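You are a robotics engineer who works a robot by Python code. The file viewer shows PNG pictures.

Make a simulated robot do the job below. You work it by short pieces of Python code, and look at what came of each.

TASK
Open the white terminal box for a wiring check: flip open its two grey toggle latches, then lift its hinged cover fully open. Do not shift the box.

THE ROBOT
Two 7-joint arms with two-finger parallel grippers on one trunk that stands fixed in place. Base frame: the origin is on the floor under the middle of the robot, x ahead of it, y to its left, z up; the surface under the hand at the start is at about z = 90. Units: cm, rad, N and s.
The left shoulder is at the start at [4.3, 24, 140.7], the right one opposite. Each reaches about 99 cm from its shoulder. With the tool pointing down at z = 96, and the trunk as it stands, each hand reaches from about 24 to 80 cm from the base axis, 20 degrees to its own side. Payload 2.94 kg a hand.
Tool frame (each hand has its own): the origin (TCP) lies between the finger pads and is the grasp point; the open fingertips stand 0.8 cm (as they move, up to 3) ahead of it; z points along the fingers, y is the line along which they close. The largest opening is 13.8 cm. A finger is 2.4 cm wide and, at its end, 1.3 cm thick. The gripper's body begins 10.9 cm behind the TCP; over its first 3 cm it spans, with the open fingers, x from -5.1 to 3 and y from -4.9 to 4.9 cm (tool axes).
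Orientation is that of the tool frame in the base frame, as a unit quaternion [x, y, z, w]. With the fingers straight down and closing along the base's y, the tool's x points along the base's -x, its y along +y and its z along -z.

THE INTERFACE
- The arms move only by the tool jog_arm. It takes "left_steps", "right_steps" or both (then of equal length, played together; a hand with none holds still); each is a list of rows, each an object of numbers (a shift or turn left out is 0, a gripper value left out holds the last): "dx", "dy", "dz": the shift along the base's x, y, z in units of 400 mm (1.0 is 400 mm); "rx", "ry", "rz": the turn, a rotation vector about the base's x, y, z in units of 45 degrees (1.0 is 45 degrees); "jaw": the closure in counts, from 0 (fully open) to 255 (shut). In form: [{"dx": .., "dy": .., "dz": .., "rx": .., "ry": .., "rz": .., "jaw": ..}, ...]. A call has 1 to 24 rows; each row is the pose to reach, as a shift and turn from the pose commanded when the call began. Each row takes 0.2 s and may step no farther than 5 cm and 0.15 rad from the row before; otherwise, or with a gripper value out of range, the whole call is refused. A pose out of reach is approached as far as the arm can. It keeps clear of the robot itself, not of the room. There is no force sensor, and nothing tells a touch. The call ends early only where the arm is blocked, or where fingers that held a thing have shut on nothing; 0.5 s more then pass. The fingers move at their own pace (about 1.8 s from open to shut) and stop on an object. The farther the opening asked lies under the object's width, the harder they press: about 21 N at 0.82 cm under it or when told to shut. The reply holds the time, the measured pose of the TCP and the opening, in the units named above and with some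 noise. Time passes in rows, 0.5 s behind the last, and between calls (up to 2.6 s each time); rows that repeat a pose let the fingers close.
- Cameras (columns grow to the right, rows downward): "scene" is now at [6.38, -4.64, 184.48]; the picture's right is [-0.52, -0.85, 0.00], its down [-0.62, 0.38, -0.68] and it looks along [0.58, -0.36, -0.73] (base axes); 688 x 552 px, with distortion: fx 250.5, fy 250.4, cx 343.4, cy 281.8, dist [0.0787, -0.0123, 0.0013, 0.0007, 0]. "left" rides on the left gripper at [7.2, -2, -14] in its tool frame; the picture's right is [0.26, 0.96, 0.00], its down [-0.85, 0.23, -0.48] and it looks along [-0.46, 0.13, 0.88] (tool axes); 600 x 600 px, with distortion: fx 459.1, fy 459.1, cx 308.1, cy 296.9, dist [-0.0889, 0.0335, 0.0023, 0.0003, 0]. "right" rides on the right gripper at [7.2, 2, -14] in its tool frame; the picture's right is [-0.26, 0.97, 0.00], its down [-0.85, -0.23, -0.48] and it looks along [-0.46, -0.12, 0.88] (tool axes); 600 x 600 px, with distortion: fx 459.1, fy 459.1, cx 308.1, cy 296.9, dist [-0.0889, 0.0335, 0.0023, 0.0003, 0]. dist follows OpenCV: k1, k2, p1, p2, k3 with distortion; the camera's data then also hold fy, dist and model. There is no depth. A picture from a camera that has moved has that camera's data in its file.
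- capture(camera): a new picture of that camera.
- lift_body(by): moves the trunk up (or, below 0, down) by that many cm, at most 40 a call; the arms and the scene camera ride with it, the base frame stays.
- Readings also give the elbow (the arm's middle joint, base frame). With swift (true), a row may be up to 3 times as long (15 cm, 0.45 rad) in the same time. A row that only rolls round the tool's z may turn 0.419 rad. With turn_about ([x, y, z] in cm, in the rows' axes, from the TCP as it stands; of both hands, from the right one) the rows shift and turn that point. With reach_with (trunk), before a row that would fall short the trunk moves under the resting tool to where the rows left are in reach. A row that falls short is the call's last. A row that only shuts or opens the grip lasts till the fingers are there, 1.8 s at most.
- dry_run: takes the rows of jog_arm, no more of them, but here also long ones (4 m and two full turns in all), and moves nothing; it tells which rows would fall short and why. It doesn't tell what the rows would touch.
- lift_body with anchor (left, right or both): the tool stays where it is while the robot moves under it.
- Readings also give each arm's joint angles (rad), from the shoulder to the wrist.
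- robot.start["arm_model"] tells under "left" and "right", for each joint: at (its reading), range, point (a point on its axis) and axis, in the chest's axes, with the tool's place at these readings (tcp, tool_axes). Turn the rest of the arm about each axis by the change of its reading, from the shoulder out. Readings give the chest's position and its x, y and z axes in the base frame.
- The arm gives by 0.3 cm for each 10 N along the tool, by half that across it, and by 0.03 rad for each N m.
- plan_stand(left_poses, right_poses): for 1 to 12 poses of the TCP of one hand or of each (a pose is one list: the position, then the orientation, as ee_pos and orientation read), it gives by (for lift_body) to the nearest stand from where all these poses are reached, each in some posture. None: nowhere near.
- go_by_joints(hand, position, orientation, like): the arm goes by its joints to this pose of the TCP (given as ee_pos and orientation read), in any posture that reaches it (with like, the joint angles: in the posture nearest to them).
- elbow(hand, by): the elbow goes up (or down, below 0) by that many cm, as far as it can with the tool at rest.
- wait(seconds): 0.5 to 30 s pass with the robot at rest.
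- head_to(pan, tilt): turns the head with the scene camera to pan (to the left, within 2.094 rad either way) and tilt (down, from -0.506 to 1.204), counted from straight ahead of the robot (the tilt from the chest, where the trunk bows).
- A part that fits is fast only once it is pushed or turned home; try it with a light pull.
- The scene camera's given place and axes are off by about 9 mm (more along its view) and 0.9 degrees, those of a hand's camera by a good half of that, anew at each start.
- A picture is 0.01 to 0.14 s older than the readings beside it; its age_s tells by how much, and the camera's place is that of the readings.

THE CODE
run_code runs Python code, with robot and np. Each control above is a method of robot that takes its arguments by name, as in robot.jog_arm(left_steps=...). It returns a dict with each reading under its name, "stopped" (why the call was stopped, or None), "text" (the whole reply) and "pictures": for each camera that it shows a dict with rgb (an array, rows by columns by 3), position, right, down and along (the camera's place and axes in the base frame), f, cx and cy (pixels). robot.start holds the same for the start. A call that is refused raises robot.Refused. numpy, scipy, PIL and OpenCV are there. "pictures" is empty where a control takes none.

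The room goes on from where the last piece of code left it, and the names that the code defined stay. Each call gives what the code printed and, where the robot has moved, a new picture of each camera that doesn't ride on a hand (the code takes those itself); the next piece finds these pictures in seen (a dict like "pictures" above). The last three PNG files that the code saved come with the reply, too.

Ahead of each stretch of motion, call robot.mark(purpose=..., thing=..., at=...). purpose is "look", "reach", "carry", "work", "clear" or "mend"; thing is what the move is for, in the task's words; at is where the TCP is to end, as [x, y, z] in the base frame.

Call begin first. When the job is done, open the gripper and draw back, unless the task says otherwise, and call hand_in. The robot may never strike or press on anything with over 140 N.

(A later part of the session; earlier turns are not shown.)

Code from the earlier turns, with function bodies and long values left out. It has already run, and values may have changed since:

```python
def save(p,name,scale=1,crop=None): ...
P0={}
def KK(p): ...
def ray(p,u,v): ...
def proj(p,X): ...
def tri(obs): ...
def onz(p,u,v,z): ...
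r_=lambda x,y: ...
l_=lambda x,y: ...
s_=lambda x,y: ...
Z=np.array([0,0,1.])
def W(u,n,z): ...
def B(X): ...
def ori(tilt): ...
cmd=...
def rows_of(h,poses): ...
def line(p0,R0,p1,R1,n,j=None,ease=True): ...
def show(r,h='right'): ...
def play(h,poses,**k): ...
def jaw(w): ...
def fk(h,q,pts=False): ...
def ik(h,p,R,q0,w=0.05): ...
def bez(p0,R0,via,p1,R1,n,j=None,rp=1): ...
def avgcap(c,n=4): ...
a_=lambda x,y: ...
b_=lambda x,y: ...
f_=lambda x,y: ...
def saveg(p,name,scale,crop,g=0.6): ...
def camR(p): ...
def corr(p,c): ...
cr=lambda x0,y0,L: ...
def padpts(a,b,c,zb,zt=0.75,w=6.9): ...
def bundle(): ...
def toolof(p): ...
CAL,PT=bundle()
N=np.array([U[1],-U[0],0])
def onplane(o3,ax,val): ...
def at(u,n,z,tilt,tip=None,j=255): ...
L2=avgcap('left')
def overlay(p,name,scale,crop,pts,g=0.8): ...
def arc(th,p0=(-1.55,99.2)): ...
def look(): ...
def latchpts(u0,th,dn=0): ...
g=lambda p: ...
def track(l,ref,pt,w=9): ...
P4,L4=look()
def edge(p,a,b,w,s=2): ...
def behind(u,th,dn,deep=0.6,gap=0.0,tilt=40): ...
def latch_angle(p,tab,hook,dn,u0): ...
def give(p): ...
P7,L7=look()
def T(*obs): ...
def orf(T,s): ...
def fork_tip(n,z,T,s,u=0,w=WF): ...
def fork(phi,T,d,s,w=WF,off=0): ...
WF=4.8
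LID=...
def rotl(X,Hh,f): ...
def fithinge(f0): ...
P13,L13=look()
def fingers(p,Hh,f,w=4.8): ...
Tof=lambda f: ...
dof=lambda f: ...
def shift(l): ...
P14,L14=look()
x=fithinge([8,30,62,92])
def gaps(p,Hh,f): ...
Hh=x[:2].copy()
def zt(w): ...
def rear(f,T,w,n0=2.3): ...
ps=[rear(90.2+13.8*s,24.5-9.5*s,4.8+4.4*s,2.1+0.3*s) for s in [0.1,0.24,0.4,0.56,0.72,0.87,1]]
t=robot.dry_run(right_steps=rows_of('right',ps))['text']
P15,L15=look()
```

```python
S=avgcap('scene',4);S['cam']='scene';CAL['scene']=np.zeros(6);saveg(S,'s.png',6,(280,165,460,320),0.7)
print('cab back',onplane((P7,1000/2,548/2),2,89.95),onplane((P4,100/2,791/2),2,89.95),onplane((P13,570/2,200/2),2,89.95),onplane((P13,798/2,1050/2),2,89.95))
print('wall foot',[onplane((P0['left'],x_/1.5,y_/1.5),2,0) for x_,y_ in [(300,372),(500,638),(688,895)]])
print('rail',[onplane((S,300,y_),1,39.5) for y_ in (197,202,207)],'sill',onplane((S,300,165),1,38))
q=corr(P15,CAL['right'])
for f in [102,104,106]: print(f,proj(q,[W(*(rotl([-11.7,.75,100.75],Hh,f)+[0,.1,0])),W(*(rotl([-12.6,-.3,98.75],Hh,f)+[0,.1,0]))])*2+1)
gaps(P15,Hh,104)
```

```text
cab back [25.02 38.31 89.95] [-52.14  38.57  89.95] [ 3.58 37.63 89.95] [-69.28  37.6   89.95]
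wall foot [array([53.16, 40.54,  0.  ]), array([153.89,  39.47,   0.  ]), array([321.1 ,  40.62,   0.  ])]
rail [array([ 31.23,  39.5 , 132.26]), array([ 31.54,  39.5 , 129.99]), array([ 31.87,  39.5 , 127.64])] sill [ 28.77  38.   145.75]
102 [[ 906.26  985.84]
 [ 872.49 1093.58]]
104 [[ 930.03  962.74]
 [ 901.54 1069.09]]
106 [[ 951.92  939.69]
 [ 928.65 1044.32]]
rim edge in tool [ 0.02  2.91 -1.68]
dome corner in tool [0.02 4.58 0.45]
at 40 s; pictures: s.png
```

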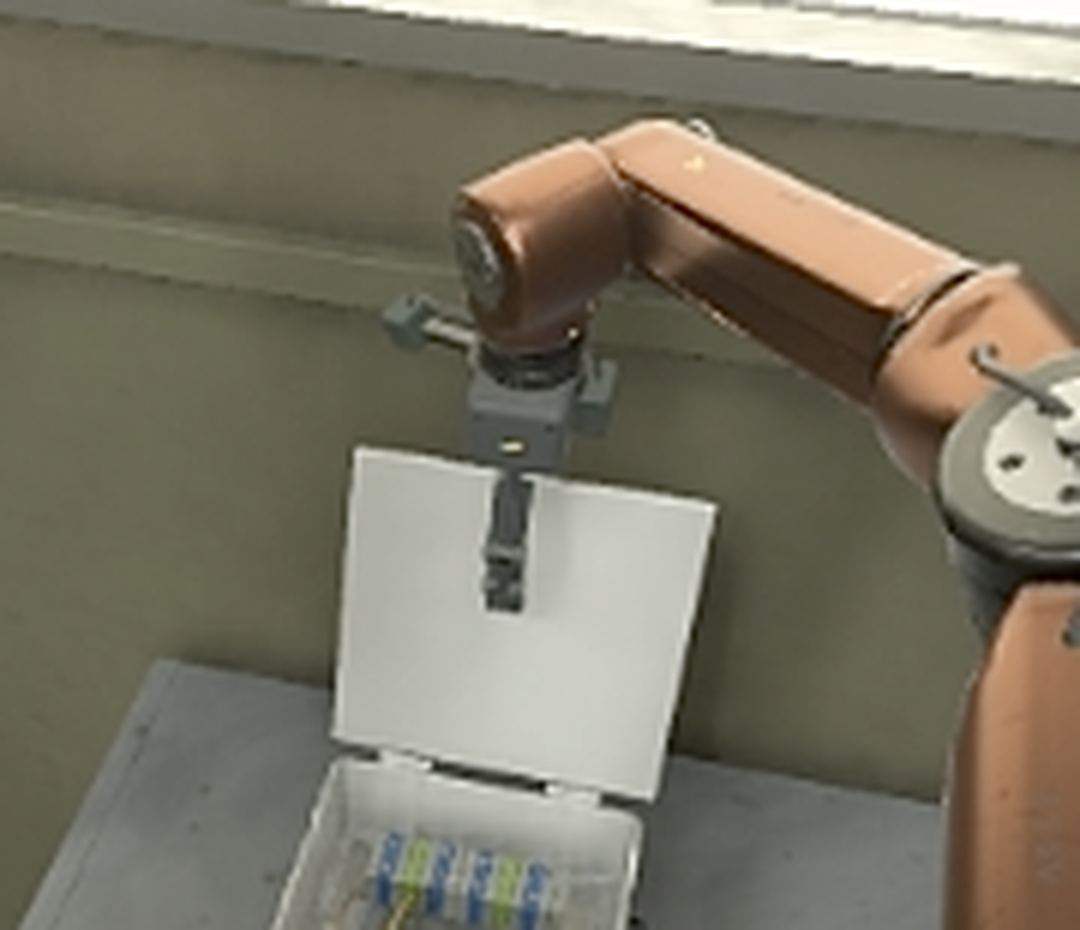

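```python
ps=[rear(104+8.5*s,15-3*s,9.2+2.0*s,2.4-0.2*s) for s in [0.18,0.4,0.62,0.83,1]]
for p in ps: 
    w=13.8*(1-p[2]/255);print(B(p[0]),B(p[0]+p[1].apply([0,-w/2,zt(w)])),B(p[0]+p[1].apply([0,w/2,zt(w)])))
t=robot.dry_run(right_steps=rows_of('right',ps))['text'];print(t);assert 'every row' in t
robot.mark(purpose='work',thing='hinged cover',at=ps[-1][0].tolist())
r=play('right',ps)
P16,L16=look();shift(L16);give(P16)
q=corr(P16,CAL['right'])
for f in [104,106,108,110,112]: print(f,(proj(q,[W(*(rotl([-11.7,.75,100.75],Hh,f)+[0,.1,0])),W(*(rotl([-12.6,-.3,98.75],Hh,f)+[0,.1,0]))])*2+1).ravel())
```

```text
[  0.    29.34 119.  ] [  0.    25.31 115.49] [  0.    34.57 117.88]
[  0.    29.84 118.61] [  0.    25.52 115.2 ] [  0.    35.24 117.59]
[  0.    30.32 118.19] [  0.    25.73 114.9 ] [  0.    35.9  117.27]
[  0.    30.78 117.76] [  0.    25.92 114.6 ] [  0.    36.52 116.95]
[  0.    31.14 117.4 ] [  0.    26.06 114.35] [ -0.    37.02 116.67]
every row is in reach
stopped None t 41.4 pos [70.64, -56.26, 117.39] box [ -0.04  31.41 117.39] cmd [  0.    31.14 117.4 ] w 11.22 rot err [ 0.31  0.01 -0.02] q [1.56, 1.121, -1.831, 0.665, -1.175, 1.276, -0.979] elbow [32.62, -48.67, 146.02]
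[((111, 117), 1.0, [-0.01, 0.43]), ((134, 204), 1.0, [-0.02, -0.01]), ((112, 72), 0.97, [0.01, -0.01]), ((66, 114), 1.0, [-0.01, -0.01]), ((134, 204), 1.0, [-0.02, -0.01])]
tip [  1.22  31.75 114.86] cmd [  1.2   31.67 114.9 ] 0.21053518245567382
104 [ 882.39 1079.36  841.95 1199.78]
106 [ 909.38 1053.42  874.74 1172.49]
108 [ 934.32 1027.44  905.44 1144.75]
110 [ 957.2  1001.55  933.99 1116.76]
112 [ 978.02  975.88  960.34 1088.67]
at 41 s; pictures: scene, r.png, l.png
```

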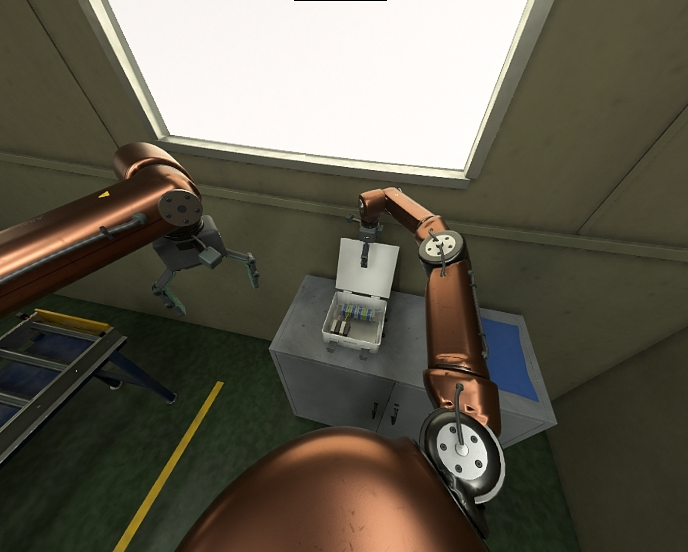

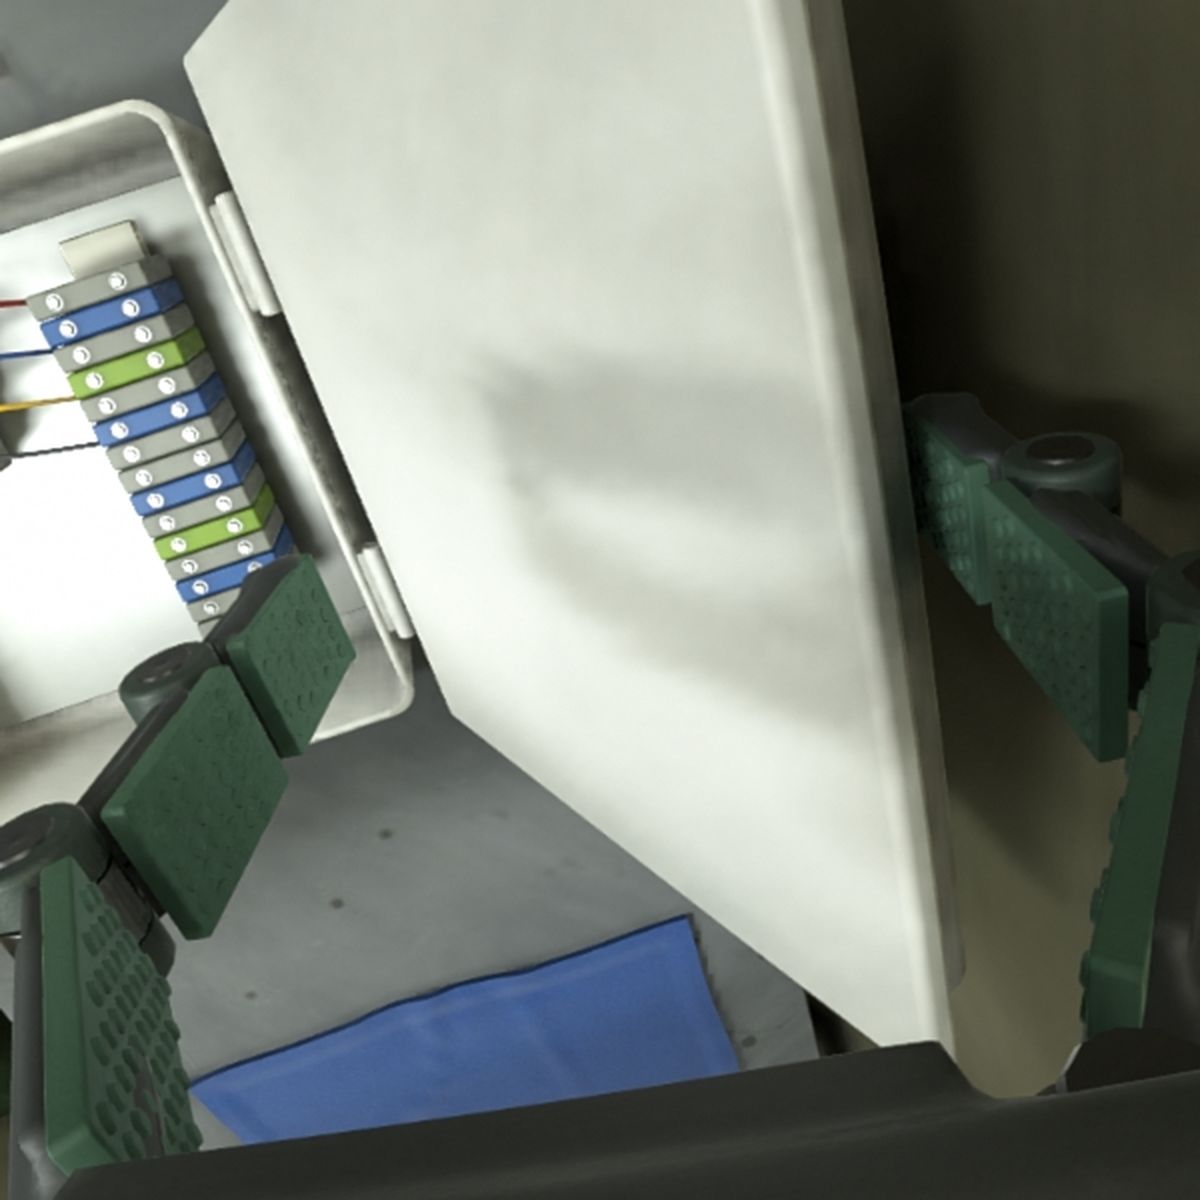

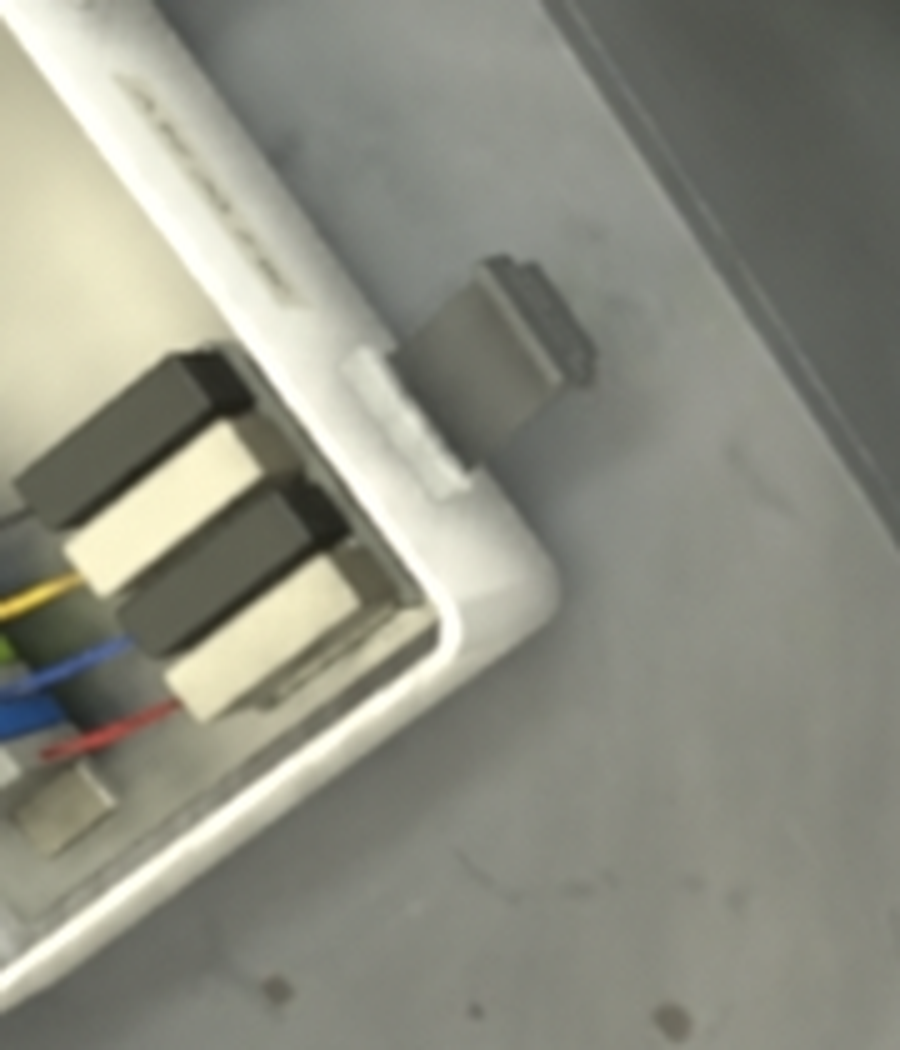

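```python
p0,R0=cmd['right']
ps=[(p0+N*a+Z*b,R0,None) for a,b in [(0.15,0.4),(0.3,0.9),(0.35,1.4),(0.35,1.9),(0.35,2.4),(0.3,3.0),(0.25,3.7),(0.1,4.6),(-0.3,5.8)]]
t=robot.dry_run(right_steps=rows_of('right',ps))['text'];print(t);assert 'every row' in t
robot.mark(purpose='clear',thing='hinged cover',at=ps[-1][0].tolist())
r=play('right',ps)
P17,L17=look();shift(L17);give(P17)
q=corr(P17,CAL['right'])
for f in [110,112,114,116,118,120]: print(f,(proj(q,[W(*(rotl([-11.7,.75,100.75],Hh,f)+[0,.1,0])),W(*(rotl([-12.6,-.3,98.75],Hh,f)+[0,.1,0]))])*2+1).ravel())
```

```text
every row is in reach
stopped None t 44.0 pos [70.43, -55.91, 123.13] box [  0.06  31.02 123.13] cmd [  0.    30.84 123.2 ] w 11.22 rot err [ 0.31  0.01 -0.02] q [1.644, 1.133, -1.824, 0.642, -1.196, 1.37, -0.993] elbow [32.25, -48.39, 148.3]
[((111, 117), 1.0, [-0.01, 0.43]), ((134, 204), 1.0, [0.0, 0.0]), ((112, 72), 0.97, [0.02, -0.0]), ((66, 114), 1.0, [-0.01, -0.01]), ((134, 204), 1.0, [-0.01, 0.02])]
tip [  1.31  31.44 120.63] cmd [  1.2   31.37 120.7 ] 0.267046445886763
110 [860.54 833.37 838.1  918.01]
112 [878.81 815.26 860.5  898.4 ]
114 [895.6  797.32 881.34 878.77]
116 [910.92 779.61 900.6  859.23]
118 [924.8  762.2  918.28 839.84]
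120 [937.26 745.12 934.4  820.69]
at 44 s; pictures: scene, r.png, l.png
```

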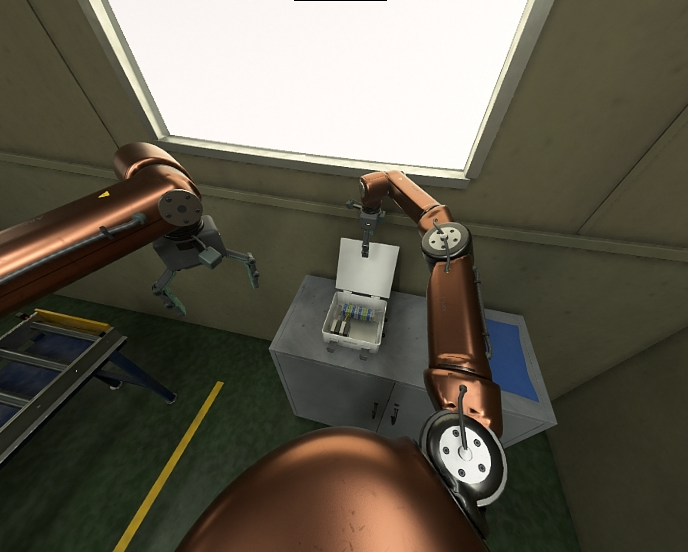

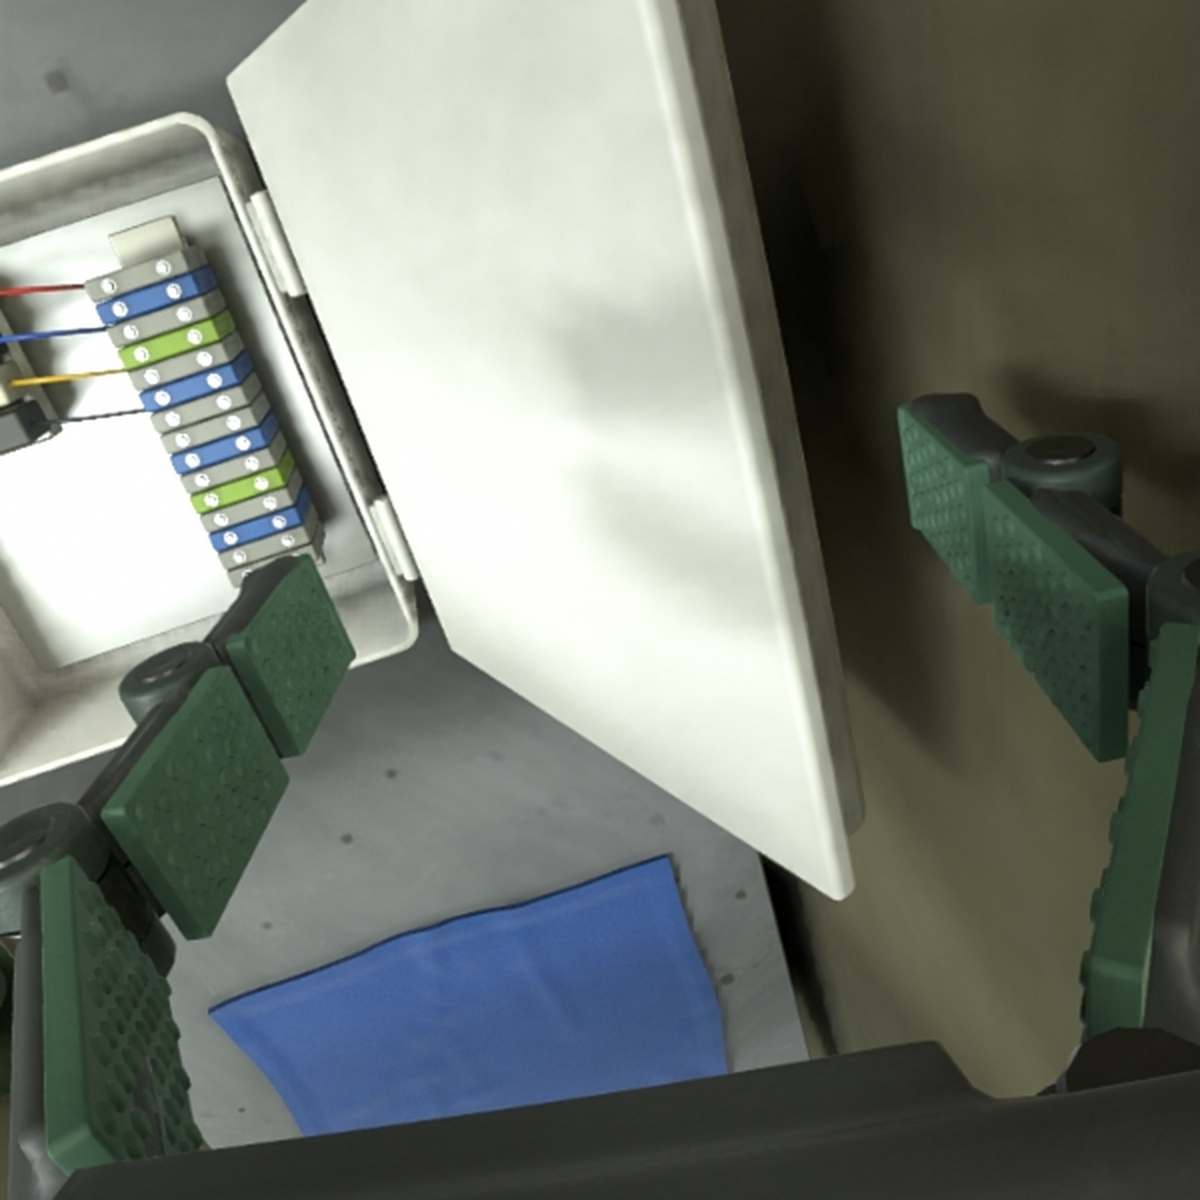

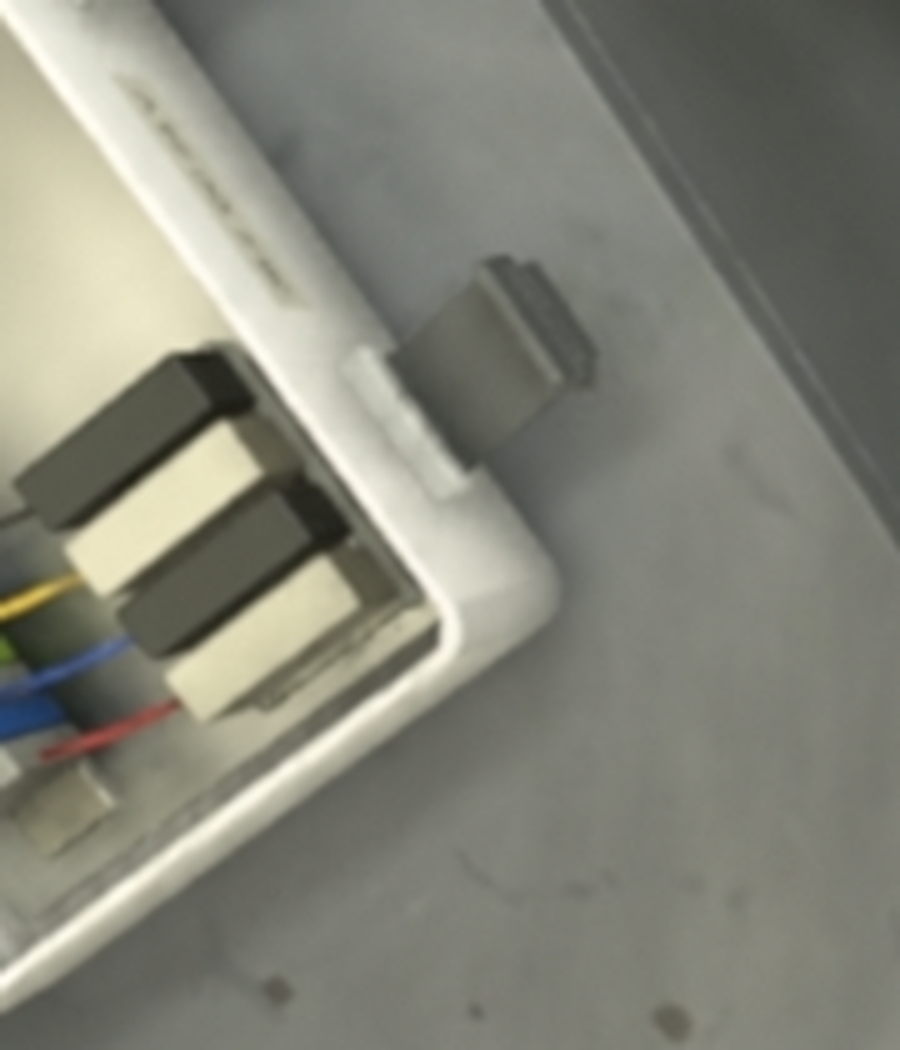

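```python
p0,R0=cmd['right']
p1=W(-8,17,133);via=W(0,28.5,131)
ps=bez(p0,R0,via,p1,orf(18,1),8)
ps=[(p,R,None if i<2 else 0) for i,(p,R,_) in enumerate(ps)]
t=robot.dry_run(right_steps=rows_of('right',ps))['text'];print(t);assert 'every row' in t
robot.mark(purpose='clear',thing='hinged cover',at=p1.tolist())
r=play('right',ps)
P18,L18=look();shift(L18)
S=avgcap('scene',4);S['cam']='scene';saveg(S,'s.png',7,(295,220,425,370),0.8)
```

```text
every row is in reach
stopped None t 46.5 pos [55.27, -52.09, 132.93] box [ -7.94  17.58 132.93] cmd [ -8.  17. 133.] w 13.79 rot err [-0.13  0.11  0.28] q [2.005, 1.607, -1.864, 1.478, -1.44, 1.47, -0.592] elbow [16.57, -56.52, 155.21]
[((111, 117), 1.0, [-0.04, 0.45]), ((134, 204), 1.0, [-0.02, 0.0]), ((112, 72), 0.94, [-0.02, 0.0]), ((66, 114), 0.98, [-0.04, -0.02]), ((134, 204), 1.0, [-0.03, 0.02])]
at 46 s; pictures: scene, r.png, l.png, s.png
```

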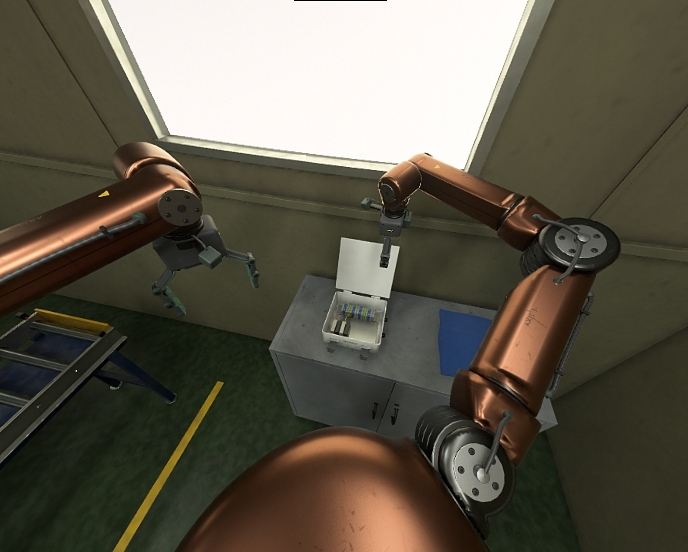

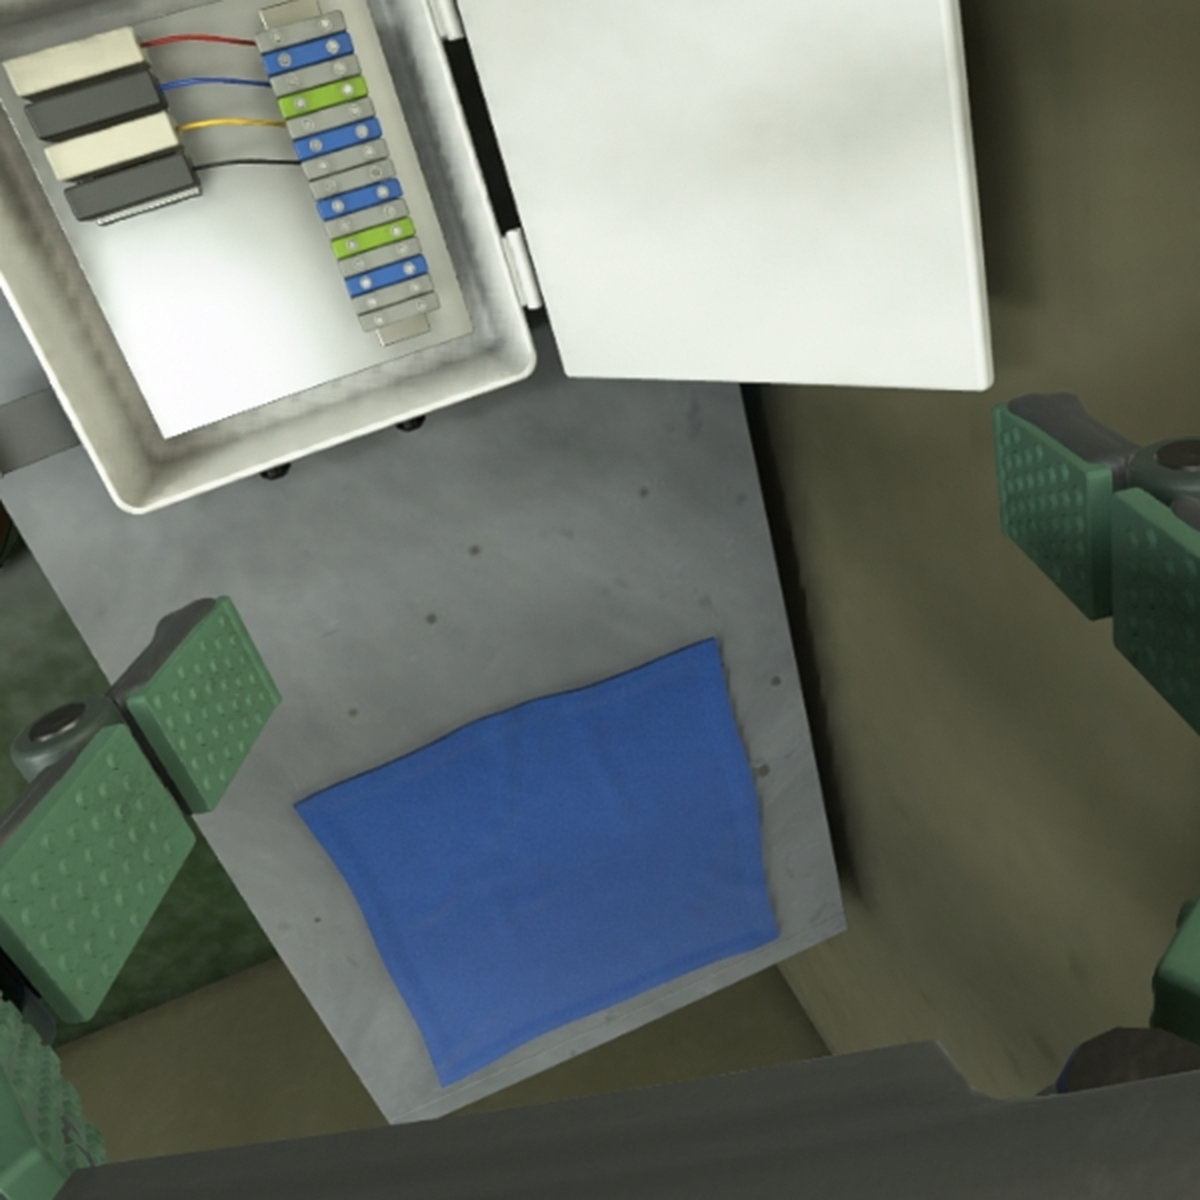

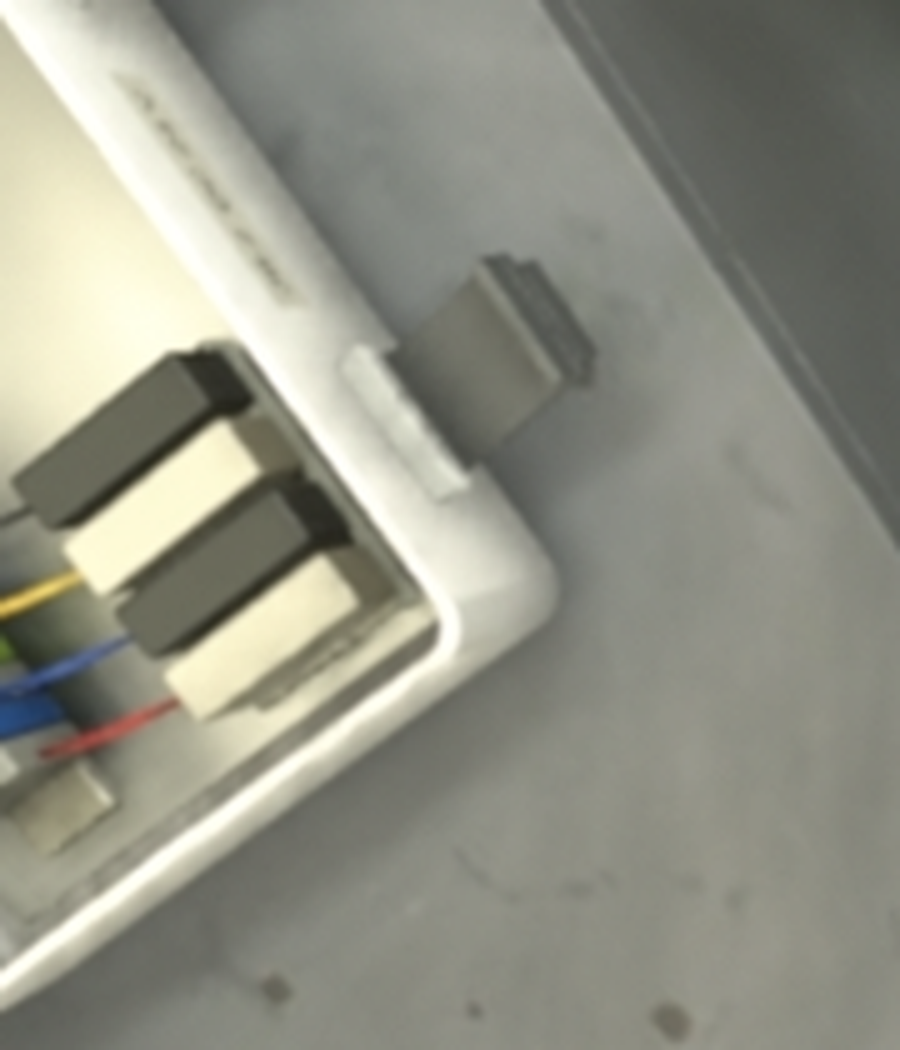

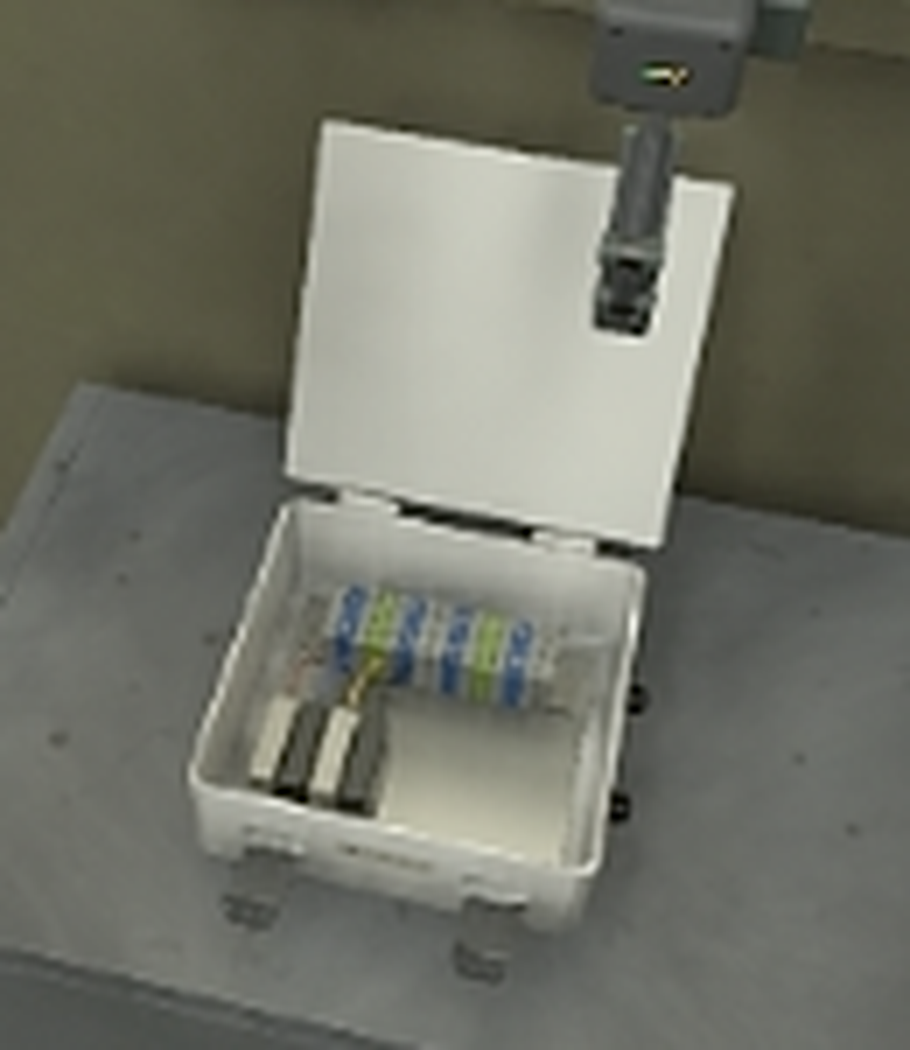

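Request:
hand_in()

```text
Handed in.
```

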